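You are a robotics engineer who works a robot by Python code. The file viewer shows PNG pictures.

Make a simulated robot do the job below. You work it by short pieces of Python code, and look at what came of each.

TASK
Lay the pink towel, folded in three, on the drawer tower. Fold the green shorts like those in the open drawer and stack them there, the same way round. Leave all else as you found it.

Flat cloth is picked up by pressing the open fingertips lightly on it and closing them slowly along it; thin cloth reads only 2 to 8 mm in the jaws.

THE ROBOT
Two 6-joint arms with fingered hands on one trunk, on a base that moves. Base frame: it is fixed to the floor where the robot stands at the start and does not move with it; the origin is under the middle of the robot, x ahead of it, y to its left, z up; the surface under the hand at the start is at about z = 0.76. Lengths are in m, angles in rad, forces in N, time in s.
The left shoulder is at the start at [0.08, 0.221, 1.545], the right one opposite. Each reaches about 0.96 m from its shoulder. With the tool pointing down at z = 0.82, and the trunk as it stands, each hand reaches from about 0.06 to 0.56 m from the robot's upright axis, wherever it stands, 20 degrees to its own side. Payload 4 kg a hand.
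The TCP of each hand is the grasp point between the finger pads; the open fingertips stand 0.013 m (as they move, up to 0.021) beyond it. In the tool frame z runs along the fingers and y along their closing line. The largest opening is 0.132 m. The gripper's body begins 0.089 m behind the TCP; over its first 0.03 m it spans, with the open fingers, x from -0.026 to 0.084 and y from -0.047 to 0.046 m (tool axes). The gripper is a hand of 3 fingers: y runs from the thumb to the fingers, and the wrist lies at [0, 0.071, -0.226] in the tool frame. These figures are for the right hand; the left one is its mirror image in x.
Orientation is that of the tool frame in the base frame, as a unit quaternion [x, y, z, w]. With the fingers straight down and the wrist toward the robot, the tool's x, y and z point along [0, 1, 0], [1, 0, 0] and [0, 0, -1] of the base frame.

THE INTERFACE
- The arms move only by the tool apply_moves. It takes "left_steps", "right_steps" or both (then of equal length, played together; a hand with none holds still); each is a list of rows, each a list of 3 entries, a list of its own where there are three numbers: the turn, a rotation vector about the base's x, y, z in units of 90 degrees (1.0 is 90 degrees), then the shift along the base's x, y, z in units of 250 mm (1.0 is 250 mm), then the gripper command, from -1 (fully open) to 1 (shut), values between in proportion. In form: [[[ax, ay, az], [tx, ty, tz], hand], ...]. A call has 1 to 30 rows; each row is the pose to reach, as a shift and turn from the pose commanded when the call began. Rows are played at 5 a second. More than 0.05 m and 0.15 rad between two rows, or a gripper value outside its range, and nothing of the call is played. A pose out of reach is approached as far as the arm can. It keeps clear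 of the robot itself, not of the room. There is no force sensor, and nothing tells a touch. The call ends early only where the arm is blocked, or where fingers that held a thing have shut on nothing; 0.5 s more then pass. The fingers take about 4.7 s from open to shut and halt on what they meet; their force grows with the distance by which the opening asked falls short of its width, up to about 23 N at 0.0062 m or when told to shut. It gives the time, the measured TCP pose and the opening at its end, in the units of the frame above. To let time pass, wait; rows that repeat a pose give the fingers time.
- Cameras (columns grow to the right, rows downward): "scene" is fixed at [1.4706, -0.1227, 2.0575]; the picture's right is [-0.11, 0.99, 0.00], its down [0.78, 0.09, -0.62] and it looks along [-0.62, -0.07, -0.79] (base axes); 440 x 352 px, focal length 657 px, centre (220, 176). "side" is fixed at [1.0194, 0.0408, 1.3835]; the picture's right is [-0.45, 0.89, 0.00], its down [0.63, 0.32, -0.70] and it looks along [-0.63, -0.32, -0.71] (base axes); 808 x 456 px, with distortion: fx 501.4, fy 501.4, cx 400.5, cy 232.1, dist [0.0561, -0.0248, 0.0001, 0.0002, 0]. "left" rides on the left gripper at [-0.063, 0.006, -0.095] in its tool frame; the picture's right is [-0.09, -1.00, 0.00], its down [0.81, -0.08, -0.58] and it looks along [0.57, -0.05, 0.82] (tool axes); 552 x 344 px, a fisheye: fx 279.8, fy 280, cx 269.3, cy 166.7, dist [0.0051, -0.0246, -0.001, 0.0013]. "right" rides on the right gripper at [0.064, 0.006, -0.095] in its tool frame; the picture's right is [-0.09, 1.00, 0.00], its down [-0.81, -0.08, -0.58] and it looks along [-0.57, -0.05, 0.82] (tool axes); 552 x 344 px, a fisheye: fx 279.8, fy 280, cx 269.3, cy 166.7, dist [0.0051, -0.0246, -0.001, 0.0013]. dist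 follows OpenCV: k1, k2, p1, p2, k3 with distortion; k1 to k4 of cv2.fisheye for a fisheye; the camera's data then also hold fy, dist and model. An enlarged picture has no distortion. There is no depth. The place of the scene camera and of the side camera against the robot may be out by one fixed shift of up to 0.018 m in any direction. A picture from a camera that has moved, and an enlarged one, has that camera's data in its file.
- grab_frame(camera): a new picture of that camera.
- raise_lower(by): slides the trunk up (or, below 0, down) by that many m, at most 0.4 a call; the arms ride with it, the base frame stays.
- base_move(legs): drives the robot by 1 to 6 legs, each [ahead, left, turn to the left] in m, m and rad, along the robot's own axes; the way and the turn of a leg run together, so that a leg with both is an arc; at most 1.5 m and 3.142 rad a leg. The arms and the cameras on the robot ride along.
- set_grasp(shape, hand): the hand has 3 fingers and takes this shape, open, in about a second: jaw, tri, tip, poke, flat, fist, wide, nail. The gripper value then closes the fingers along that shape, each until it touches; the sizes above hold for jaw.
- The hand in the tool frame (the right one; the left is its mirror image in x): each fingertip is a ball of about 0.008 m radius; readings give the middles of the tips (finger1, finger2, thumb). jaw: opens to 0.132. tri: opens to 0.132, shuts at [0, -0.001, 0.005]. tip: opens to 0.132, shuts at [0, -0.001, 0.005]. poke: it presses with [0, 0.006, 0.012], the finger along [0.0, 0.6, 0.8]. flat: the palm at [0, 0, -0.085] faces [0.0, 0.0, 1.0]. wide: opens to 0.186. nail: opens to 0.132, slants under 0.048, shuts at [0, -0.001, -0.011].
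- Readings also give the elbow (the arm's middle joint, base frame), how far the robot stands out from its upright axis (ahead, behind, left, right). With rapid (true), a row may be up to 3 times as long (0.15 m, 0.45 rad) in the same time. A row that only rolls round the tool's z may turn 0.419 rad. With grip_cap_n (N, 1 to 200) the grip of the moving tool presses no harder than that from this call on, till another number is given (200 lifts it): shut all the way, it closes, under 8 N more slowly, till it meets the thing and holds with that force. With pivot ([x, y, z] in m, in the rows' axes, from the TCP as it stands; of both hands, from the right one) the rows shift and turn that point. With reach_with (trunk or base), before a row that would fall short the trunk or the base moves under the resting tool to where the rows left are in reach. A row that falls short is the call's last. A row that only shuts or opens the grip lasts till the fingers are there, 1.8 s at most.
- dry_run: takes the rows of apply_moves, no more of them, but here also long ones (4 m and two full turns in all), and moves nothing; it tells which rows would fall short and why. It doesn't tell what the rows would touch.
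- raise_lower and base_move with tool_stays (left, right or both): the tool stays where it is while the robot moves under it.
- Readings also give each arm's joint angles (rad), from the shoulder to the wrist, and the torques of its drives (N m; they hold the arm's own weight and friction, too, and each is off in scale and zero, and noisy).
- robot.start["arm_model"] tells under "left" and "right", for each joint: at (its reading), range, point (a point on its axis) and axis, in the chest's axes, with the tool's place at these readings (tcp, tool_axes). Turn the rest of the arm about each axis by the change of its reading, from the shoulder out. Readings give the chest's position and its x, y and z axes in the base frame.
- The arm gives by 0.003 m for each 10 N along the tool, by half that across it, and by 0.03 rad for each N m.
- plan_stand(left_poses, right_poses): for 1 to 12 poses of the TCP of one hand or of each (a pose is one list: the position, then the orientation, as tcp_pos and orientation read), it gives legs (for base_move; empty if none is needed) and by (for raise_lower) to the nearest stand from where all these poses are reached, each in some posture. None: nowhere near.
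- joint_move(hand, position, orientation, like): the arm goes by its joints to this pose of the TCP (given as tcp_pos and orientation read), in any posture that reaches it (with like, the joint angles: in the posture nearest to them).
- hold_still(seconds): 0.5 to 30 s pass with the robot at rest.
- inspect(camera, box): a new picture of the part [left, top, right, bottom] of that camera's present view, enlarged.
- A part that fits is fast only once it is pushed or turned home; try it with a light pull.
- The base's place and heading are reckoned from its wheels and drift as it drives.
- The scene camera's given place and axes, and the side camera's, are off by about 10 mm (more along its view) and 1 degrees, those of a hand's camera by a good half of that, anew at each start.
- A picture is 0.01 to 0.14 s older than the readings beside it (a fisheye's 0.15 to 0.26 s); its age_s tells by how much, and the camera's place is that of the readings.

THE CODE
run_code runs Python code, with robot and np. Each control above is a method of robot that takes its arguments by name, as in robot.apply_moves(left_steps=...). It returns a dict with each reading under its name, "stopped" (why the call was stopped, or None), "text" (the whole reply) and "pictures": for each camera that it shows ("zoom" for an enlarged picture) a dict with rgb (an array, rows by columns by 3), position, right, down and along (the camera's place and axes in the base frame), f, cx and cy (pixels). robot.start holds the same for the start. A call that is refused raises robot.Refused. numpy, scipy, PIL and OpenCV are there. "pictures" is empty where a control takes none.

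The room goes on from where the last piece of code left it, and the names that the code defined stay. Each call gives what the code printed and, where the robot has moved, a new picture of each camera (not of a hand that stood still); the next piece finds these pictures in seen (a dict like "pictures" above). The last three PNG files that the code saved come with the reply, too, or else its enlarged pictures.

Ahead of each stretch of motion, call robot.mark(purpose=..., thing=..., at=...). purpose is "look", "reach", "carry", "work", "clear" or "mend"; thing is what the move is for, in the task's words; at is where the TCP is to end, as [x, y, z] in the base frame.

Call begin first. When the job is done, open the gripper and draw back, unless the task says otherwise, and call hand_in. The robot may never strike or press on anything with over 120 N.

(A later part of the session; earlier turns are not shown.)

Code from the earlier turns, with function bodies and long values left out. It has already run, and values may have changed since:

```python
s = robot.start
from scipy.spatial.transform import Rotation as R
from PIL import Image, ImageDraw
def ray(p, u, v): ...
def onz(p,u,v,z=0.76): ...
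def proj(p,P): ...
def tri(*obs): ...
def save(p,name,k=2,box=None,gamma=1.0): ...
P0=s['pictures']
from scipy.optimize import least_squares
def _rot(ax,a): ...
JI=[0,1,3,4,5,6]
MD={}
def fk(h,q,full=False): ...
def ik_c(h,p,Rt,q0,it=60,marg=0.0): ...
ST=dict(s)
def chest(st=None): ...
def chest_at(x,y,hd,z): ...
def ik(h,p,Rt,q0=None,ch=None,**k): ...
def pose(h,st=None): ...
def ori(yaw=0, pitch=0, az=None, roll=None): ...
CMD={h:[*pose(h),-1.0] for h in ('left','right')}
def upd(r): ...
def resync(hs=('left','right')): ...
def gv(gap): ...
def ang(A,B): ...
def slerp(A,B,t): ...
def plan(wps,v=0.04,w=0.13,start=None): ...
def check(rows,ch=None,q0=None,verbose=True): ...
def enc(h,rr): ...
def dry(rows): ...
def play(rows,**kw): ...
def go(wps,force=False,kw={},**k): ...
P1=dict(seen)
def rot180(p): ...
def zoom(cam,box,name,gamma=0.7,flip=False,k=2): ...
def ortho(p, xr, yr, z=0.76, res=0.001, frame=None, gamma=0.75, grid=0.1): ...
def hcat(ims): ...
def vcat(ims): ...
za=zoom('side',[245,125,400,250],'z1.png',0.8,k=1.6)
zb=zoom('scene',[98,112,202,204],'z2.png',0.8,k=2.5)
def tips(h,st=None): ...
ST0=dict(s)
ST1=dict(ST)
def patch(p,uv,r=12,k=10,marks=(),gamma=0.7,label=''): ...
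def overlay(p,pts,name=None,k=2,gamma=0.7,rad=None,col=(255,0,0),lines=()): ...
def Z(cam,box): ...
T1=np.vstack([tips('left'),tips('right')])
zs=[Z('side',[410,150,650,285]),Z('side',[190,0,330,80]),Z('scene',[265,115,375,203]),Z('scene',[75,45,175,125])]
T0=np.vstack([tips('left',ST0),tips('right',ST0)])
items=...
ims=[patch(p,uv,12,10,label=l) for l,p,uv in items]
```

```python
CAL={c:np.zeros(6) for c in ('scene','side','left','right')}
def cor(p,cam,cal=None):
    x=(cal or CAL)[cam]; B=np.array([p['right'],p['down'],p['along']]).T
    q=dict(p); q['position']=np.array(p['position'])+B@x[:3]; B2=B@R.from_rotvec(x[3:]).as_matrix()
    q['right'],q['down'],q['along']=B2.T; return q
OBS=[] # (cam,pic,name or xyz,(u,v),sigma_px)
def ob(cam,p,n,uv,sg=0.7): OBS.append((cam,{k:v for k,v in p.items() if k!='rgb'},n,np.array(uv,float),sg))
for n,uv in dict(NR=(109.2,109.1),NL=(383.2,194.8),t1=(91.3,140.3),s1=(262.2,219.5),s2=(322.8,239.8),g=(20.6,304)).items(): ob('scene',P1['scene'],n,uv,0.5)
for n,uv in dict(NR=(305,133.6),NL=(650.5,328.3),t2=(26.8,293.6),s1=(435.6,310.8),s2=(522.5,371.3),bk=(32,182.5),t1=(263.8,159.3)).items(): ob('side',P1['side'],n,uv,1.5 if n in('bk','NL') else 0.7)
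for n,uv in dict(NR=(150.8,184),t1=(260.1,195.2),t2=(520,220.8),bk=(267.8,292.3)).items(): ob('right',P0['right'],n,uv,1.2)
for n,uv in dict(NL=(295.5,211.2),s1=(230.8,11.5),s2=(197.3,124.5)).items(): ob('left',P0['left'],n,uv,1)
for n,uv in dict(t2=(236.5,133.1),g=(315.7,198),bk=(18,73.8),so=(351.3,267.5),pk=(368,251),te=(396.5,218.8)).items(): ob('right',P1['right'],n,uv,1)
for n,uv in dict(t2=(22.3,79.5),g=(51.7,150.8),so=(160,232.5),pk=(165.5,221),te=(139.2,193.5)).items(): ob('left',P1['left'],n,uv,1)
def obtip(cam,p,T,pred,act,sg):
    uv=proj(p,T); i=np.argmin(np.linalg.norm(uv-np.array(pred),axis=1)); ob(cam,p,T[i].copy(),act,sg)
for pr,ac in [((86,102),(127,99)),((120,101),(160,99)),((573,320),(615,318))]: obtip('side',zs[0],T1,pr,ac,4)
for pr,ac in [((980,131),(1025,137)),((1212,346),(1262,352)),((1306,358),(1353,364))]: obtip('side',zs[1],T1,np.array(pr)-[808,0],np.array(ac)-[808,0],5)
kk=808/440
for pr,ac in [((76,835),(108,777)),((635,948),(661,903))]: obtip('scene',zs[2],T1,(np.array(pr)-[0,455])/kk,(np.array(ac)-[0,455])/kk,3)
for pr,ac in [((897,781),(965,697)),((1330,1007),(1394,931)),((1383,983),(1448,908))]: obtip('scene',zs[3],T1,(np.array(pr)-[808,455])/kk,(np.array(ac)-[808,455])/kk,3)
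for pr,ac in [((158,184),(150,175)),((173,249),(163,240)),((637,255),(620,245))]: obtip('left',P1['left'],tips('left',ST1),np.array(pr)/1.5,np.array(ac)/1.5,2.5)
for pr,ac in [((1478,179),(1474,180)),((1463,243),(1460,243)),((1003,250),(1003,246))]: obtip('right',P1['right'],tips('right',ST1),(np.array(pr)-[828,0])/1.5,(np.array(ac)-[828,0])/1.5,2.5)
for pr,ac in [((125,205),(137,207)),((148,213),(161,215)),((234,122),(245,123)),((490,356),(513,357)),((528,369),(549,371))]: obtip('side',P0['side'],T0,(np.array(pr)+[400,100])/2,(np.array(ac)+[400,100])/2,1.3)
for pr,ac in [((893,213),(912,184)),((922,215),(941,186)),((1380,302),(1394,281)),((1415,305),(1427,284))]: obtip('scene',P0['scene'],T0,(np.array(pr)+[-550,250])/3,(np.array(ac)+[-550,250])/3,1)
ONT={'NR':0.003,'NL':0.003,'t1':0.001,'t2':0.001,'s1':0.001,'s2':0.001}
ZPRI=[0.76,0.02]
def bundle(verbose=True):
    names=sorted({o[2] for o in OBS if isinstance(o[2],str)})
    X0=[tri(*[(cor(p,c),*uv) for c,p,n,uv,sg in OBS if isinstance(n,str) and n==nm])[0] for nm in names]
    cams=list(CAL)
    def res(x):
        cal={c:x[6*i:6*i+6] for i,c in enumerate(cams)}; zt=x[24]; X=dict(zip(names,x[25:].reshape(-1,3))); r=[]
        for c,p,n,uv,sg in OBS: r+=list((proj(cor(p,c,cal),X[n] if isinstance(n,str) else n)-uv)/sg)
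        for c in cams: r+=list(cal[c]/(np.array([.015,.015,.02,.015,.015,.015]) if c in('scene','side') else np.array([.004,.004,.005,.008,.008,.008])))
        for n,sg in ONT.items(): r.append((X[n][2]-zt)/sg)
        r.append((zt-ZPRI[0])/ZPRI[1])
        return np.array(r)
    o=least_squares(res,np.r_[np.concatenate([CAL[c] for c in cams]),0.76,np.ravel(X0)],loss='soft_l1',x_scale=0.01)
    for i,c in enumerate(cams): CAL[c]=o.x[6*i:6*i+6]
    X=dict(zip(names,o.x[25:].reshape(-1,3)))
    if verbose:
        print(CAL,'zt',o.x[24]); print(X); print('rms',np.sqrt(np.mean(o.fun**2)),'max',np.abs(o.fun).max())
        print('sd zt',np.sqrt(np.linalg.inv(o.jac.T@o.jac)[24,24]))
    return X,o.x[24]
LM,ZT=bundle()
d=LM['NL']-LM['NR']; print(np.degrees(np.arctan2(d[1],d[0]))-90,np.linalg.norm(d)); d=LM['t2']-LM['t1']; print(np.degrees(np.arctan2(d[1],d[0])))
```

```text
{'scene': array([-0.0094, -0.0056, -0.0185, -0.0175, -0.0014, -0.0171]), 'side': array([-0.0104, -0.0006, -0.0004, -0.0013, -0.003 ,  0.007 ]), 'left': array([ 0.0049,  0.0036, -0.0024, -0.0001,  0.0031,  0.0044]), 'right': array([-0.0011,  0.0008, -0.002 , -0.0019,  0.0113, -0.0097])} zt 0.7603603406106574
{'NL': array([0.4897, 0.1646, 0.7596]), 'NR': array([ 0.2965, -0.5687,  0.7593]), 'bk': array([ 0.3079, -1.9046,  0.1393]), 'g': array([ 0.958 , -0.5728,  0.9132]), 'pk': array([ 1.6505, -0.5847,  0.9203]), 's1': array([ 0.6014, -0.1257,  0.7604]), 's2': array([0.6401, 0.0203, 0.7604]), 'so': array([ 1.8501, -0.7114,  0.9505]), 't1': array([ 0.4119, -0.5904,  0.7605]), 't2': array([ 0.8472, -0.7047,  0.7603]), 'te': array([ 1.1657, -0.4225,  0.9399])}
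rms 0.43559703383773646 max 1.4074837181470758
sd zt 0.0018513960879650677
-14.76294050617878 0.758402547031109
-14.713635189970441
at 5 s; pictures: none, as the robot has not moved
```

```python
TA=np.radians(-14.74); TO=np.array([0.2965,-0.5687,0]); TR=_rot([0,0,1],TA); TAD=-14.74
def W(u,v,z=0.76): return TO+TR@np.array([u,v,z])
def T(P): return (np.asarray(P)-TO)@TR
def C(cam,pics=None): return cor((pics or seen)[cam],cam)
A_,B_=cor(za,'side'),cor(zb,'scene')
pp=[((965,241),(836,133)),((1033,340),(987,262)),((930,460),(915,455)),((760,505),(770,540)),((700,385),(725,440)),((610,470),(665,600)),((500,603),(560,752)),((328,550),(345,742)),((455,662),(524,822))]
E=[]
for a,b in pp:
    X,e=tri((A_,a[0]/1.6,a[1]/1.6),(B_,b[0]/2.5,b[1]/2.5)); print(X,T(X),e, 'onz',T(onz(A_,a[0]/1.6,a[1]/1.6,0.764)),T(onz(B_,b[0]/2.5,b[1]/2.5,0.764))); E.append(X)
print(np.linalg.norm(np.diff(E,axis=0),axis=1).sum())
print('robot',T([0,0,0]))
def top(p,ur=(-0.1,0.8),vr=(-0.1,0.85),z=0.762,res=0.001,**k): return ortho(p,ur,vr,z,res,frame=(TO,TA),**k)
hcat([top(A_,(-0.06,0.3),(-0.02,0.34),res=0.0005,grid=0.05),top(B_,(-0.06,0.3),(-0.02,0.34),res=0.0005,grid=0.05)]).save('a.png')
hcat([top(C('side',P1),(-1.3,0.5),(-1.6,1.6),0,0.004,grid=0.2,gamma=0.55),top(C('scene',P1),(-1.3,0.5),(-0.8,1.6),0,0.004,grid=0.2,gamma=0.55)]).save('b.png')
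hcat([top(C('right',P0),(-1.3,1.8),(-1.9,0.5),0,0.004,grid=0.2,gamma=0.55),top(C('left',P0),(-1.3,1.8),(0,2.2),0,0.004,grid=0.2,gamma=0.55)]).save('c.png')
```

```text
[ 0.3379 -0.3673  0.7677] [-0.0112  0.2053  0.7677] [0.0, 0.0] onz [-0.0146  0.202   0.764 ] [-0.0141  0.2039  0.764 ]
[ 0.3849 -0.3174  0.7765] [0.0216 0.2655 0.7765] [0.0011, 0.0011] onz [0.0092 0.2549 0.764 ] [0.0133 0.2612 0.764 ]
[ 0.4379 -0.3286  0.7602] [0.0757 0.2682 0.7602] [0.0036, 0.0036] onz [0.074  0.2699 0.764 ] [0.0829 0.2699 0.764 ]
[ 0.4813 -0.3618  0.7674] [0.126  0.2471 0.7674] [0.0001, 0.0001] onz [0.1236 0.2443 0.764 ] [0.1237 0.2459 0.764 ]
[ 0.4939 -0.3687  0.8235] [0.14   0.2437 0.8235] [0.0002, 0.0002] onz [0.0966 0.1884 0.764 ] [0.0974 0.2208 0.764 ]
[ 0.5365 -0.3757  0.8171] [0.183  0.2477 0.8171] [0.0041, 0.0041] onz [0.1433 0.1969 0.764 ] [0.1524 0.2286 0.764 ]
[ 0.5618 -0.4017  0.7774] [0.214  0.229  0.7774] [0.0015, 0.0015] onz [0.2049 0.2162 0.764 ] [0.2073 0.2244 0.764 ]
[ 0.5714 -0.4548  0.7851] [0.2369 0.1801 0.7851] [0.0013, 0.0013] onz [0.2244 0.1586 0.764 ] [0.2253 0.1717 0.764 ]
[ 0.5763 -0.4096  0.7637] [0.2301 0.2251 0.7637] [0.0004, 0.0004] onz [0.2298 0.2251 0.764 ] [0.2308 0.2253 0.764 ]
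0.4407585285837319
robot [-0.4314  0.4745  0.    ]
at 5 s; pictures: a.png, b.png, c.png
```

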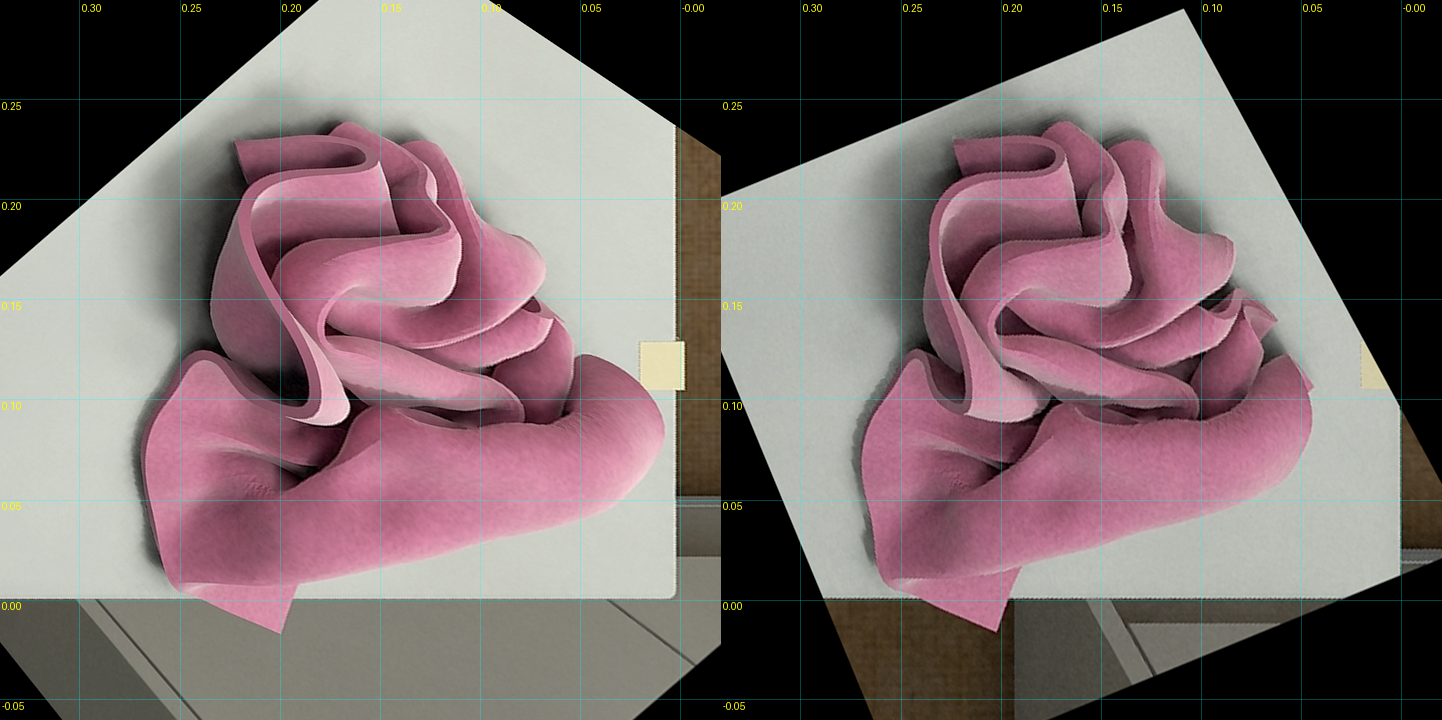

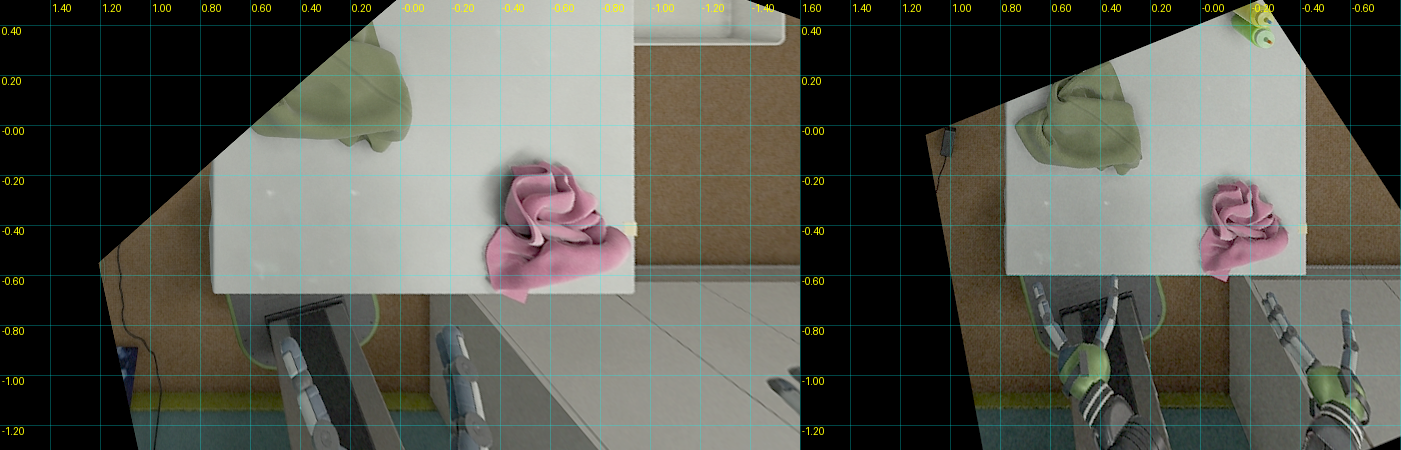

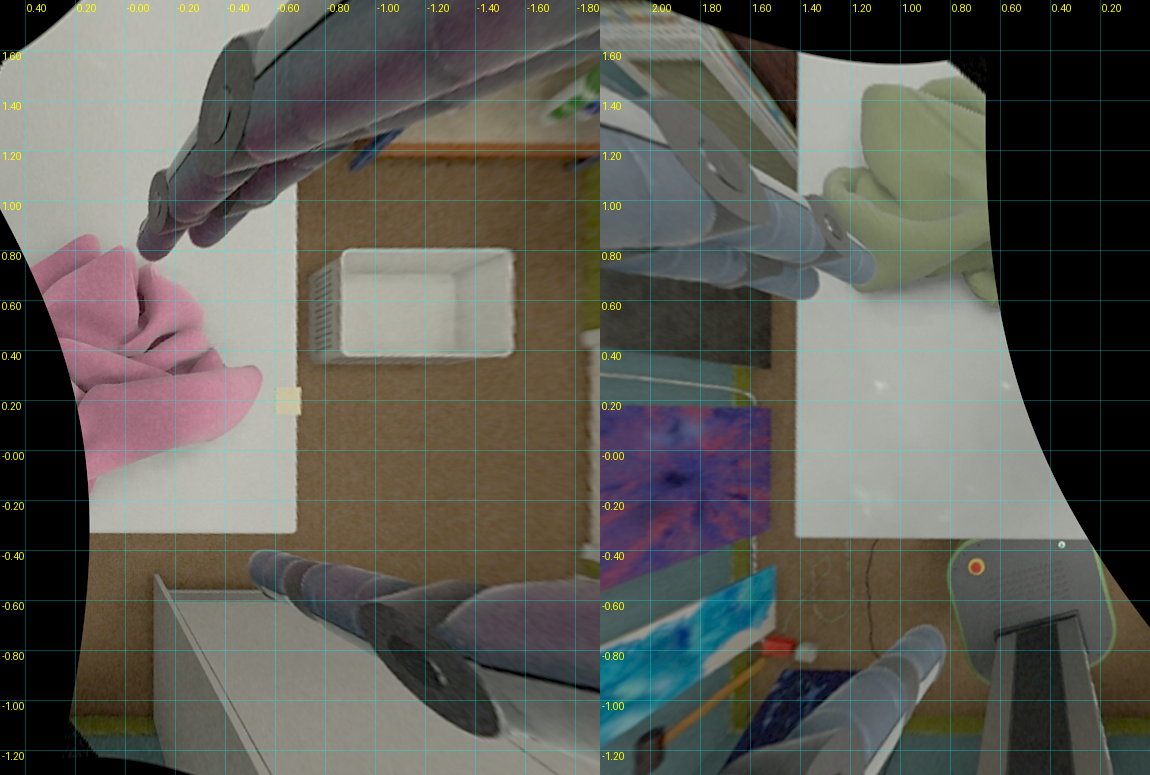

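```python
z1=zoom('side',[245,140,330,240],'z1.png',0.6,k=2)
z2=zoom('scene',[100,125,160,200],'z2.png',0.6,k=3)
z3=zoom('side',[330,150,400,220],'z3.png',0.7,k=2)
# base dims from the start's left picture and the side picture
l0=C('left',P0); sd1=C('side',P1); sc1=C('scene',P1)
print('column foot rear-left', tri((cor(zs[0],'side'),654,429),(cor(zs[2],'scene'),558/kk,(731-455)/kk)))
print('screw', tri((cor(zs[0],'side'),752,373),(cor(zs[2],'scene'),693/kk,(581-455)/kk)))
print('screw', tri((cor(zs[0],'side'),758,417),(cor(zs[2],'scene'),719/kk,(658-455)/kk)))
```

```text
column foot rear-left (array([-0.0374,  0.13  ,  0.2814]), [0.001, 0.001])
screw (array([-0.1558,  0.1969,  0.2655]), [0.0001, 0.0001])
screw (array([-0.1113,  0.2102,  0.2605]), [0.0002, 0.0002])
at 5 s; pictures: z1.png, z2.png, z3.png
```

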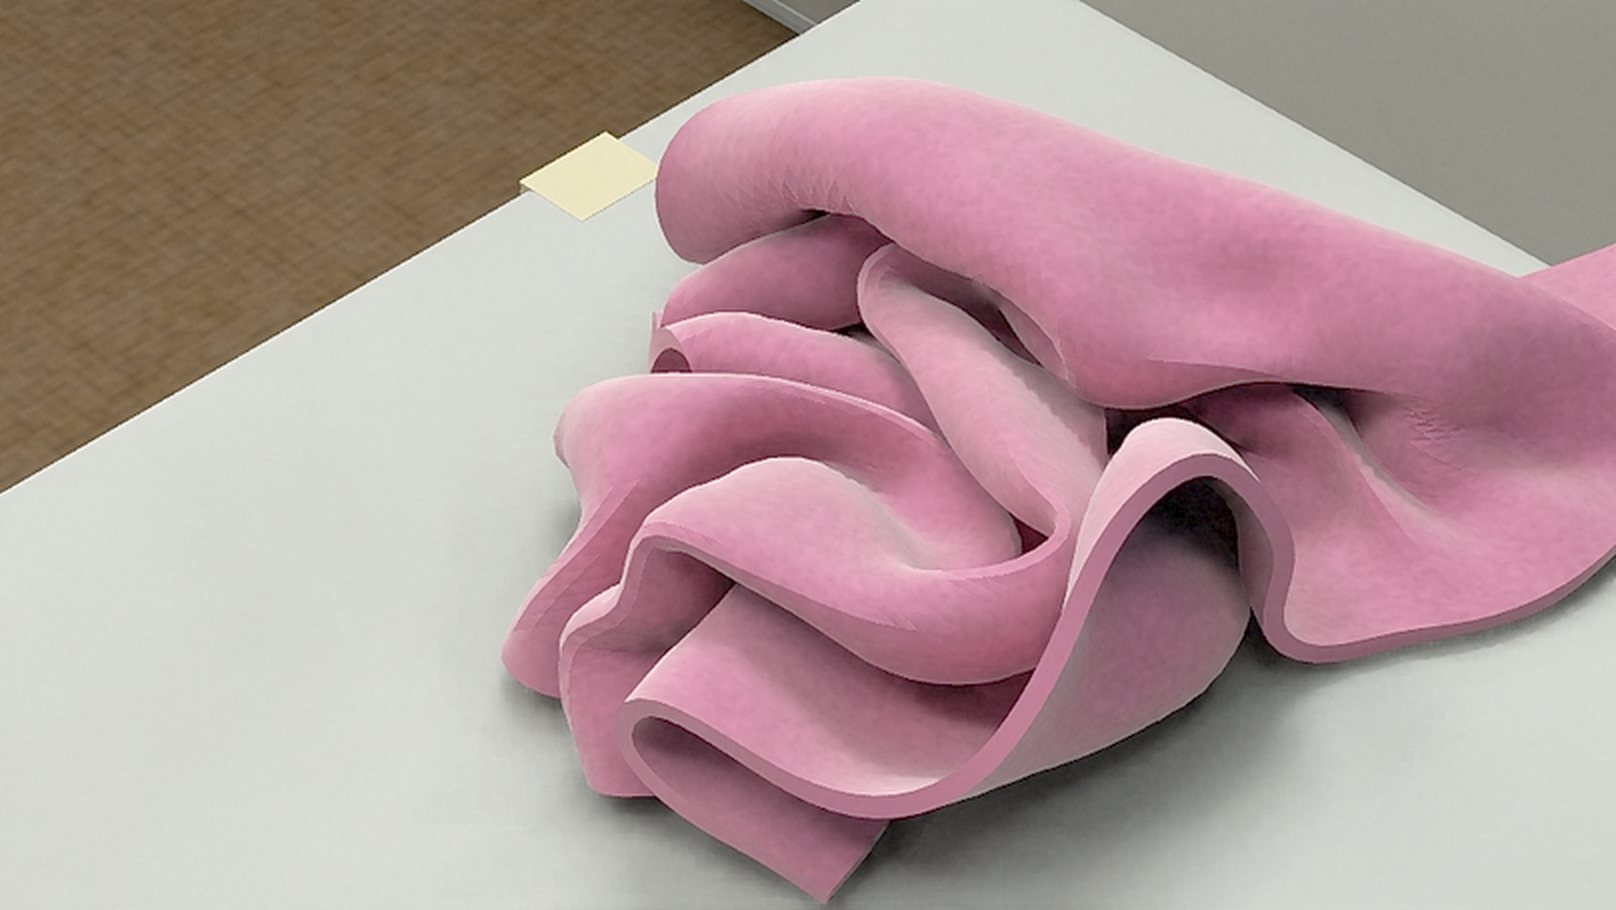

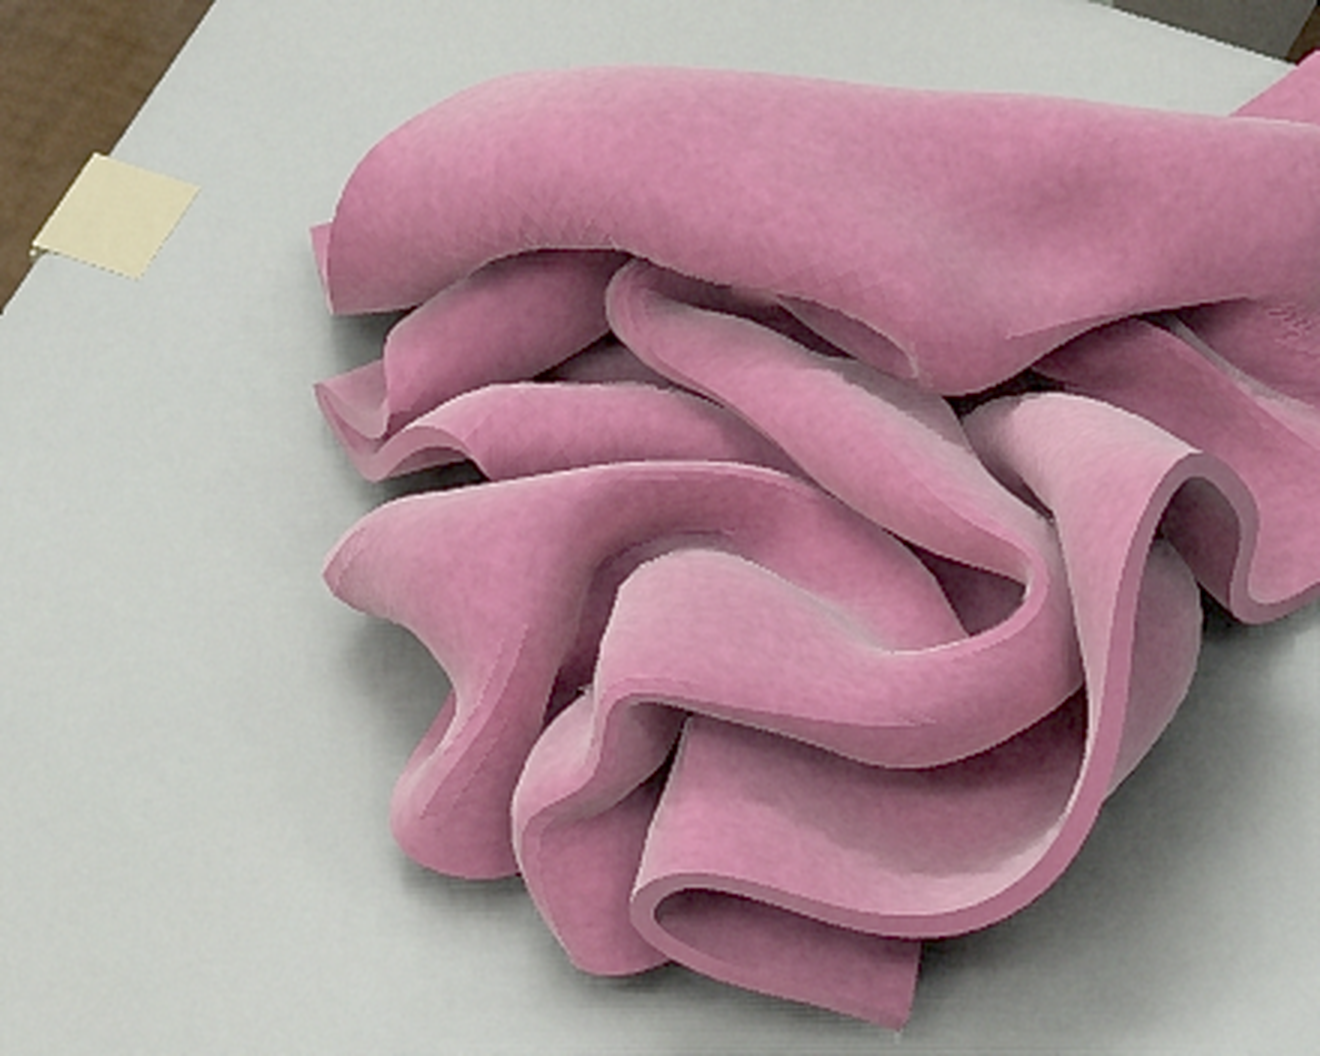

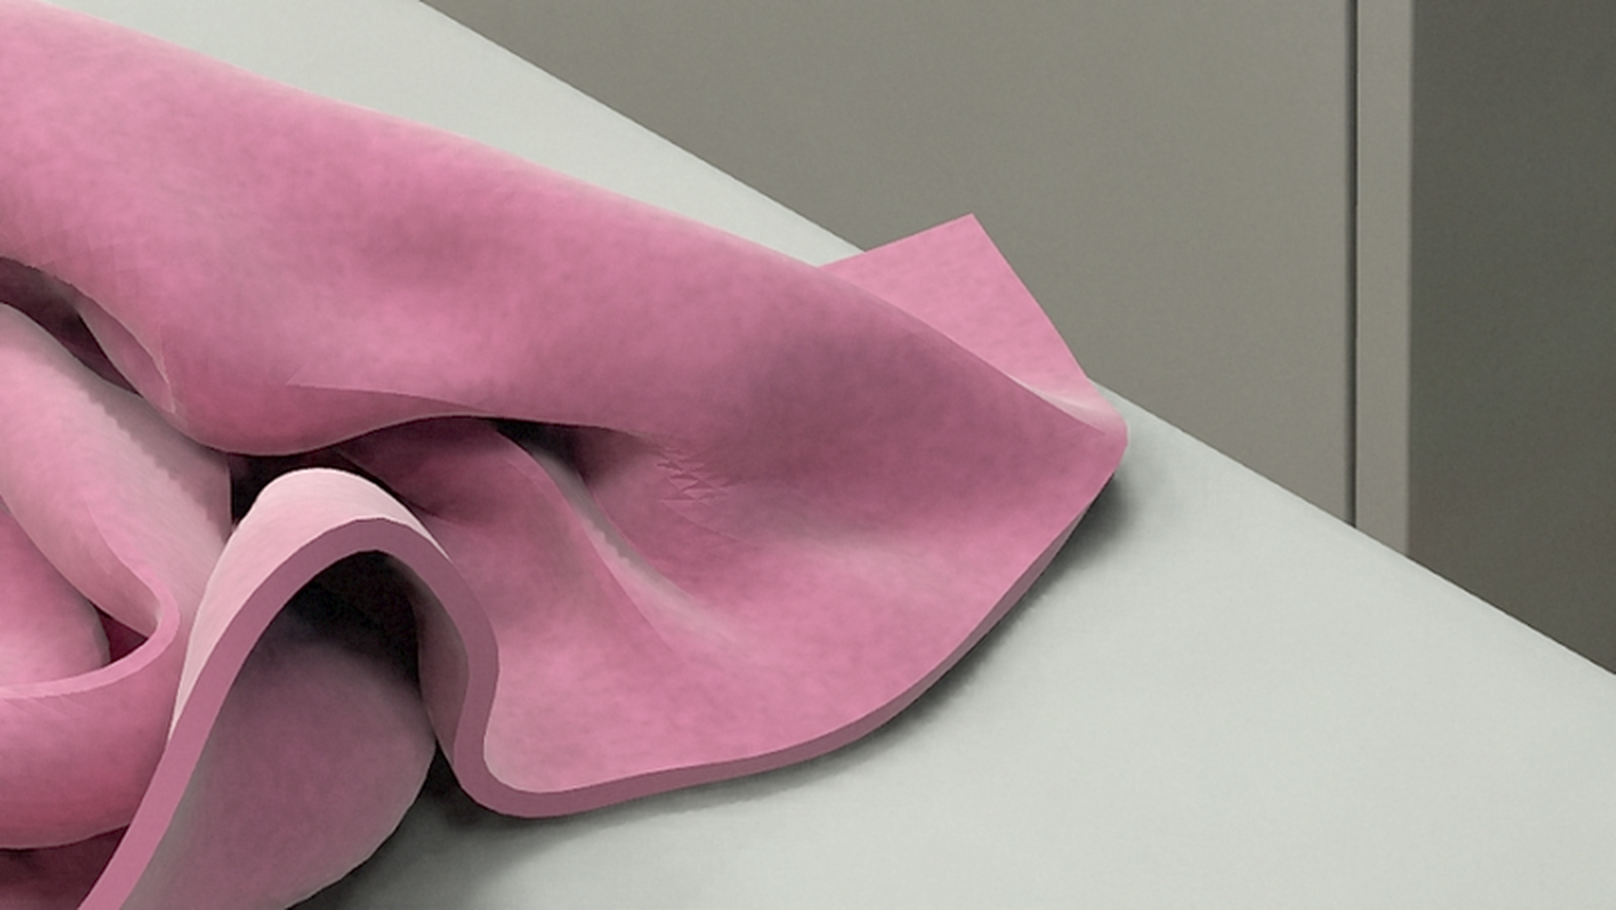

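```python
hcat([ortho(p,(-0.45,0.45),(-0.45,0.45),0.258,0.0018,grid=0.05,gamma=0.55) for p in (l0,sd1,sc1)]).save('a.png')
z1=zoom('side',[130,0,530,225],'z1.png',0.6,k=2)
z2=zoom('scene',[0,0,240,192],'z2.png',0.6,k=3)
```

```text
at 5 s; pictures: a.png, z1.png, z2.png
```

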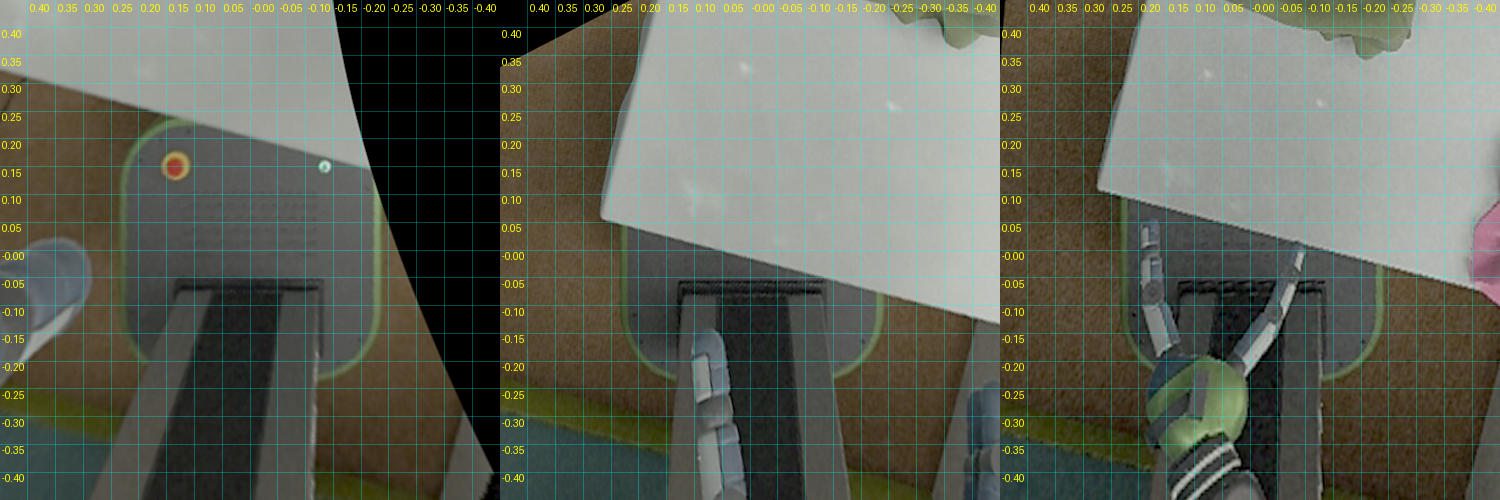

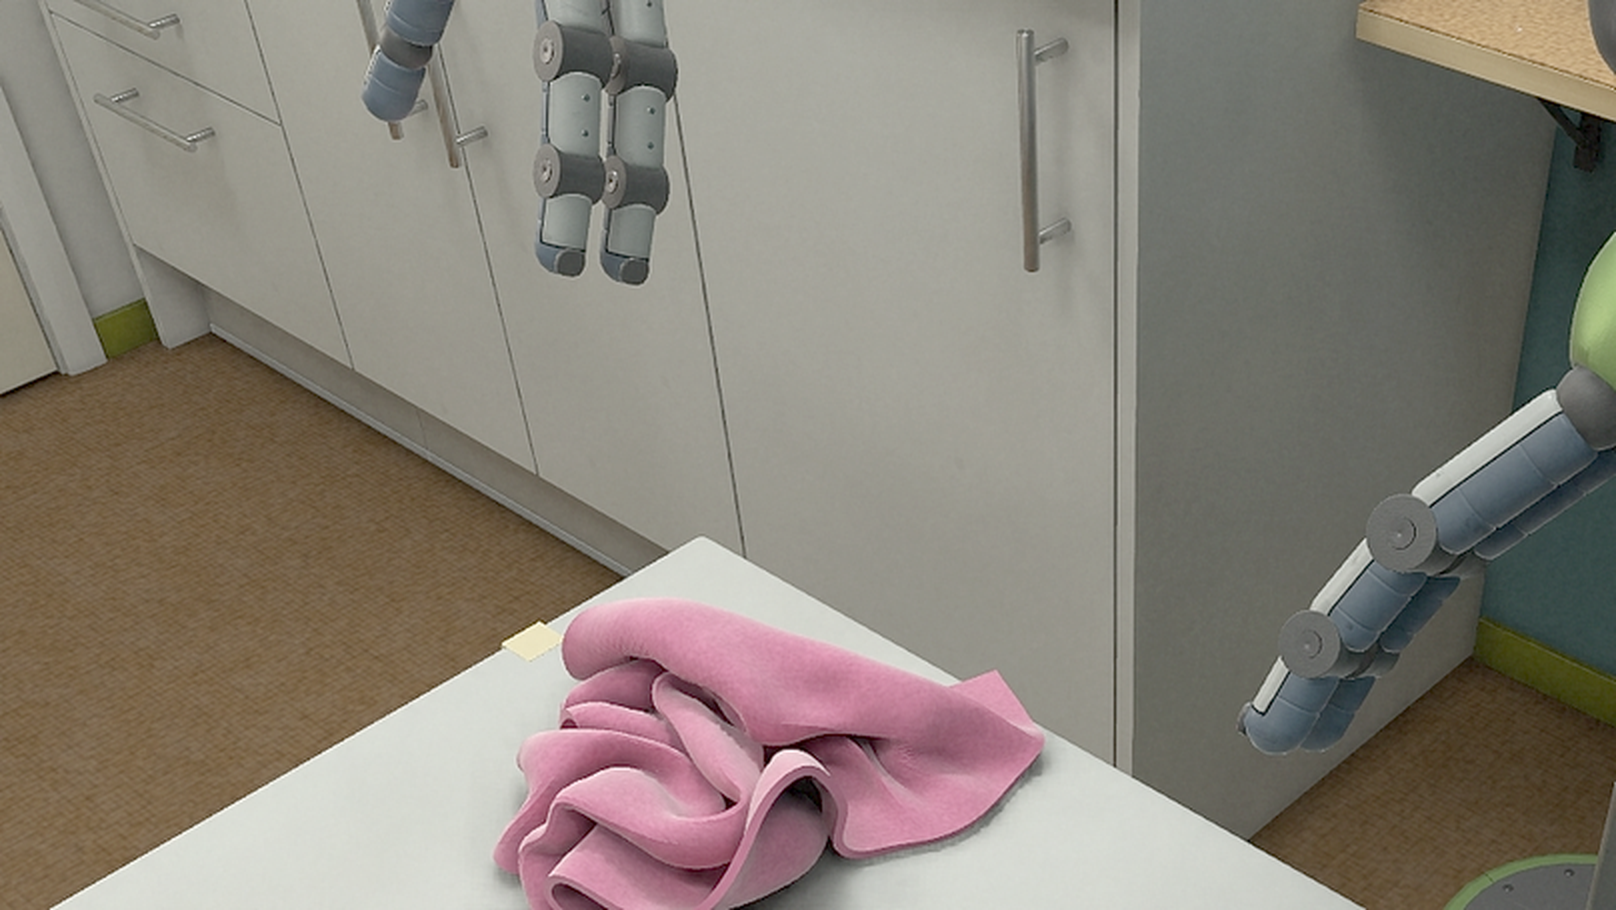

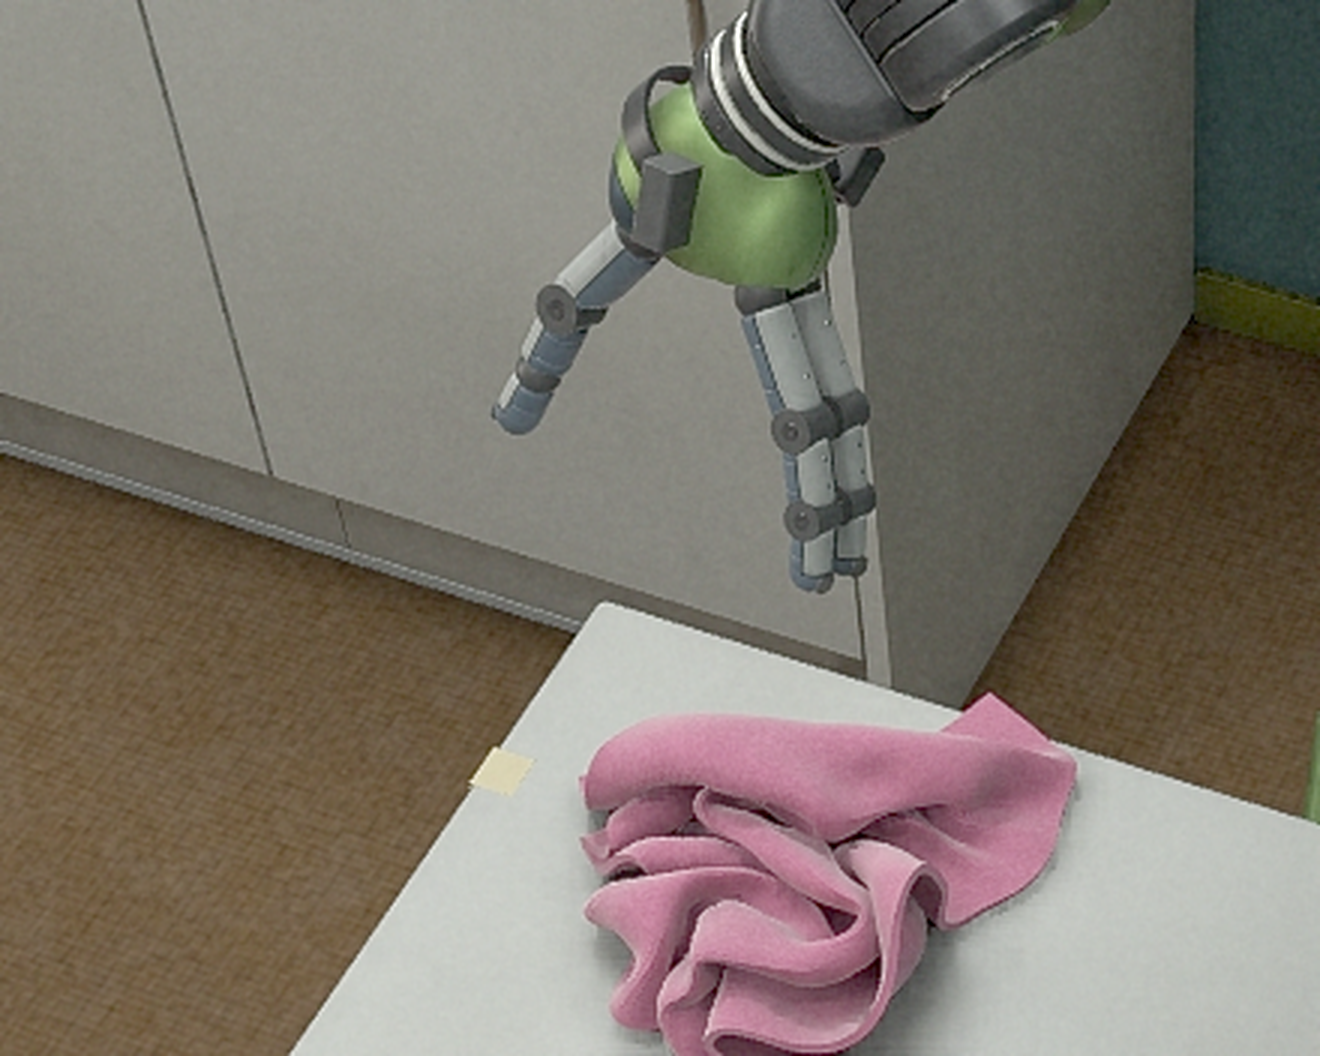

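```python
TO0,TA0,TR0=TO.copy(),TA,TR.copy()
def setT(o,a):
    global TO,TA,TR
    TO=np.array([o[0],o[1],0.]); TA=a; TR=_rot([0,0,1],a)
def CT(cam,p=None):
    p=cor(p if p is not None else seen[cam],cam); o,Q=(TO0,TR0) if cam in('scene','side') else (TO,TR)
    q=dict(p); q['position']=(p['position']-o)@Q
    for k in('right','down','along'): q[k]=p[k]@Q
    q['cam']=cam
    return q
def ZT_(cam,box): return CT(cam,Z(cam,box))
def poseT(h,st=None):
    p,Rt=pose(h,st); return T(p),TR.T@Rt
def cmdT(h): return T(CMD[h][0]),TR.T@CMD[h][1]
def tipsT(h,st=None): return T(tips(h,st))
def toW(wps):
    out=[]
    for wp in wps:
        w=dict(wp)
        for h in('left','right'):
            if h in wp:
                p,Rt,g=wp[h]; w[h]=(None if p is None else W(*p),None if Rt is None else TR@Rt,g)
        out.append(w)
    return out
def baseT():
    x,y,hd=ST['robot x, y, heading']; p=T([x,y,0]); return np.array([p[0],p[1],np.degrees(hd-TA)])
def chT(u,v,hd,z):
    p=W(u,v,0); return chest_at(p[0],p[1],np.radians(hd)+TA,z)
def leg(fr,to):
    th=np.radians(to[2]-fr[2]); a=np.radians(fr[2]); d=np.array(to[:2])-np.array(fr[:2])
    d=np.array([[np.cos(a),np.sin(a)],[-np.sin(a),np.cos(a)]])@d
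    V=np.eye(2) if abs(th)<1e-4 else np.array([[np.sin(th),-(1-np.cos(th))],[1-np.cos(th),np.sin(th)]])/th
    x=np.linalg.solve(V,d); return [float(x[0]),float(x[1]),float(th)]
def drive(*pts,**kw):
    cur=baseT(); legs=[]
    for p in pts: legs.append(leg(cur,p)); cur=np.array(p,float)
    r=upd(robot.base_move(legs=legs,**kw)); resync(); print('base',baseT(),'stopped',r['stopped'],'t',ST['time']); return r
def trunk(z,**kw):
    r=upd(robot.raise_lower(by=float(z-ST['chest position'][2]),**kw)); resync(); print('chest',ST['chest position'],r['stopped']); return r
def goT(wps,force=False,kw={},test=False,**k):
    rows=plan(toW(wps),**k); ok,_=check(rows)
    if test: return rows
    if ok or force:
        r=play(rows,**kw)
        for h in rows: print(' T',h,poseT(h)[0],'tips',tipsT(h).round(4).tolist())
        return r
    print('not played')
def feas(h,p,Rt,ch=None,seeds=None):
    best=None
    for q0 in (seeds or [ST[h+'_joint angles']]):
        q,ep,er=ik(h,W(*p),TR@Rt,q0,ch,it=120); rg=MD[h]['rg']; mm=np.minimum(q-rg[:,0],rg[:,1]-q)[JI].min()
        c=(ep+0.3*er>0.002,-mm,q,ep,er)
        if best is None or c[:2]<best[:2]: best=c
    return (not best[0]),round(-best[1],2),best[2].round(2)
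for cz in (1.545,1.45,1.38):
    ch=chT(-0.32,0.27,0,cz); print(cz)
    for h in('left','right'):
        sd_=[ST0[h+'_joint angles']]
        print(h,'A',feas(h,[-0.01,0.215,0.765],ori(0,50),ch,sd_),'up',feas(h,[0.17,0.27,1.25],ori(0,50),ch,sd_),feas(h,[0.17,0.27,1.25],ori(0,35),ch,sd_)[:2],'far',feas(h,[0.3,0.1 if h=='right' else 0.4,0.77],ori(0,10),ch,sd_)[:2])
```

```text
1.545
left A (True, np.float64(0.65), array([-1.22, -0.05,  0.  ,  1.09, -0.19, -0.99,  1.32])) up (False, np.float64(0.0), array([-0.68,  0.26,  0.  ,  2.33, -0.17, -2.01,  0.54])) (False, np.float64(0.0)) far (False, np.float64(0.05))
right A (True, np.float64(0.84), array([-1.02, -0.31,  0.  ,  1.32, -0.18, -0.93,  1.12])) up (False, np.float64(0.0), array([-0.67,  0.25,  0.  ,  2.34, -0.17, -2.01,  0.53])) (False, np.float64(0.0)) far (False, np.float64(0.02))
1.45
left A (True, np.float64(0.65), array([-1.22, -0.18,  0.  ,  1.53, -0.17, -1.3 ,  1.26])) up (False, np.float64(0.0), array([-0.81,  0.54,  0.  ,  2.54, -0.59, -2.01,  0.22])) (False, np.float64(0.0)) far (False, np.float64(0.07))
right A (True, np.float64(0.71), array([-1.02, -0.44,  0.  ,  1.73, -0.16, -1.2 ,  1.07])) up (False, np.float64(0.0), array([-0.8 ,  0.53,  0.  ,  2.55, -0.6 , -2.01,  0.2 ])) (False, np.float64(0.0)) far (False, np.float64(0.27))
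1.38
left A (True, np.float64(0.51), array([-1.22, -0.22,  0.  ,  1.78, -0.16, -1.5 ,  1.23])) up (False, np.float64(0.0), array([-0.94,  0.8 ,  0.  ,  2.4 , -1.26, -2.01, -0.32])) (False, np.float64(0.0)) far (True, np.float64(0.07))
right A (True, np.float64(0.59), array([-1.02, -0.49,  0.  ,  1.97, -0.15, -1.39,  1.04])) up (False, np.float64(0.0), array([-0.94,  0.8 ,  0.  ,  2.41, -1.28, -2.01, -0.34])) (False, np.float64(0.0)) far (True, np.float64(0.05))
at 5 s; pictures: none, as the robot has not moved
```

```python
robot.mark(purpose='reach',thing='pink towel',at=W(-0.05,0.215,0.80).tolist())
drive([-0.32,0.27,0])
print(ST['text'])
print(poseT('left')[0],poseT('right')[0])
wps=[{'left':([0.12,0.27,0.97],ori(-45,42,-5),gv(0.08)),'right':([0.10,-0.17,1.03],ori(45,35,-5),None)},
     {'left':([-0.03,0.22,0.86],ori(-8,48,0),gv(0.04)),'right':([-0.01,-0.16,0.99],ori(20,42,10),None)},
     {'left':([-0.035,0.213,0.795],ori(0,50),gv(0.03)),'right':([-0.03,-0.16,0.98],ori(15,45,15),None),'v':0.025}]
rows=goT(wps,test=True); dry(rows)
```

```text
base [-0.3198  0.2749 -0.3861] stopped None t 7.4
time: 7.4
left_tcp_pos: [0.6847, -0.4184, 1.0615]
left_orientation: [0.937, -0.205, 0.274, 0.07]
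left_finger_gap: 0.132
left_shape: jaw
left_fingertips: [[-0.0112, 0.0739, 0.0049], [0.0122, 0.0738, 0.0047], [-0.0005, -0.0747, 0.0039]]
left_joint angles: [-0.583, 0.421, 0.0, 1.363, -0.84, -1.58, -1.045]
left_joint torques: [0.85, 14.68, -0.21, 6.19, -0.4, 0.13, 0.19]
left_elbow: [0.315, -0.171, 1.218]
right_tcp_pos: [0.4423, -0.7893, 1.082]
right_orientation: [0.334, 0.917, -0.075, 0.205]
right_finger_gap: 0.132
right_shape: jaw
right_fingertips: [[0.0119, 0.0739, 0.0048], [-0.0111, 0.0734, 0.0053], [0.0001, -0.0749, 0.0043]]
right_joint angles: [0.311, 0.093, 0.0, 1.922, -0.75, -1.649, -1.485]
right_joint torques: [-0.23, 7.76, -2.09, 9.93, -0.39, 0.12, 0.09]
right_elbow: [0.138, -0.497, 1.175]
trunk travel left (down, up): [-0.797, 0.043]
robot x, y, heading: [0.0572, -0.2215, -0.264]
stands out: [0.68, 0.29, 0.32, 0.53]
chest position: [0.0592, -0.2249, 1.5446]
chest axes: [[0.9665, -0.2566, -0.002], [0.2566, 0.9665, 0.0002], [0.0019, -0.0007, 1.0]]
[0.3372 0.2441 1.0615] [ 0.1971 -0.1762  1.082 ]
left 16 rows; bad [] 0 maxjump 0.22 margin 0.15 q [-1.3  -0.11  0.    1.27 -0.19 -1.11  1.38]
right 16 rows; bad [] 0 maxjump 0.11 margin 0.3 q [ 1.16 -0.32  0.    2.03  0.09 -1.7  -1.41]
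every row is in reach
left fingertips at the last pose, as now bent (base frame): [[0.363, -0.38, 0.848], [0.37, -0.357, 0.848], [0.273, -0.344, 0.735]]
right fingertips at the last pose, as now bent (base frame): [[0.283, -0.705, 1.028], [0.283, -0.729, 1.028], [0.177, -0.717, 0.924]]
at 7 s; pictures: scene, right, left, side
```

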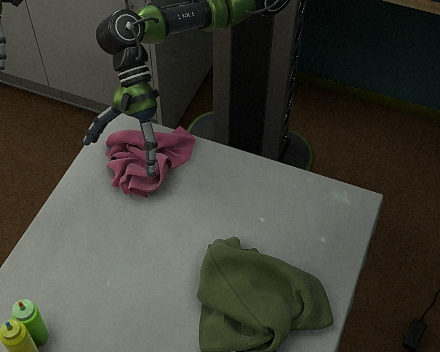

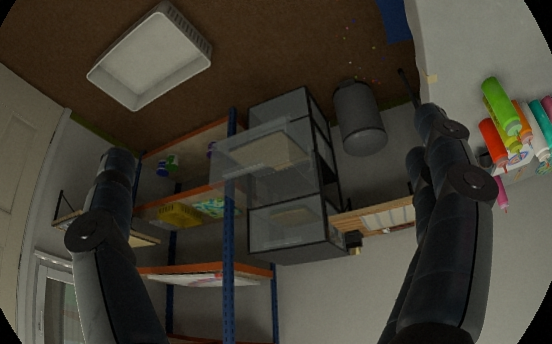

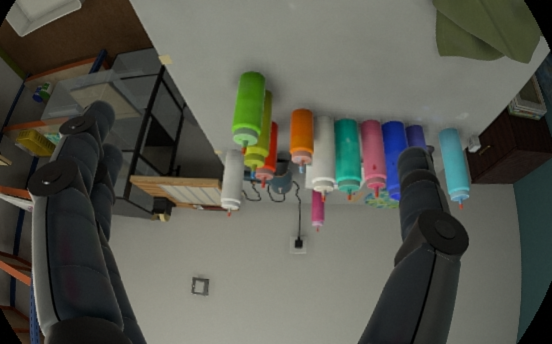

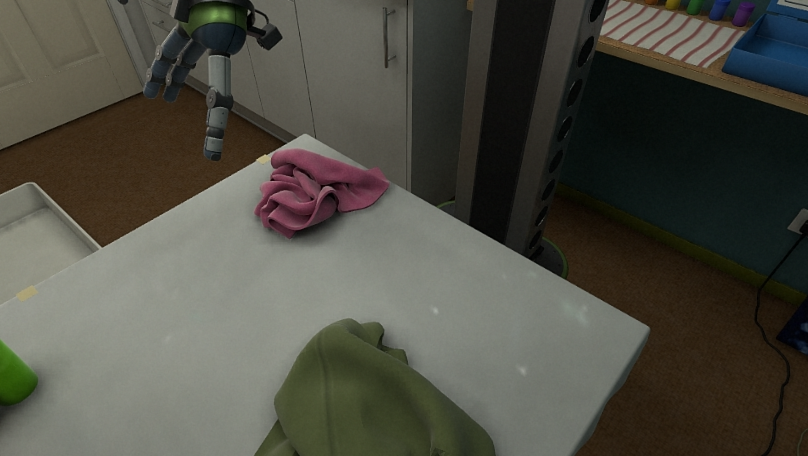

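```python
P2=dict(seen); ST2=dict(ST)
zt3=zoom('right',[195,75,365,275],'z1.png',0.55,True)
zt4=zoom('right',[210,110,310,200],'z2.png',0.55,True)
zt5=Z('right',[330,0,460,160])
zl=Z('left',[30,40,190,220])
zf=ZT_('side',[130,60,250,170])
hcat([Image.fromarray((255*(zt5['rgb'][::-1,::-1]/255.)**0.5).astype(np.uint8)),Image.fromarray((255*(zl['rgb'][::-1,::-1]/255.)**0.55).astype(np.uint8)),overlay(zf,tipsT('left'),k=1,rad=0.008)]).save('a.png')
for c in('right','left'):
    print(c,proj(CT(c),T(LM['t2'])),proj(CT(c),T(LM['g'])),proj(CT(c),T(LM['so'])))
```

```text
right [431.7244  79.0407] [518.2341 138.8937] [483.2473 234.3245]
left [163.7901  59.0468] [242.6184 150.1476] [298.6099 243.1734]
at 7 s; pictures: z1.png, z2.png, a.png
```

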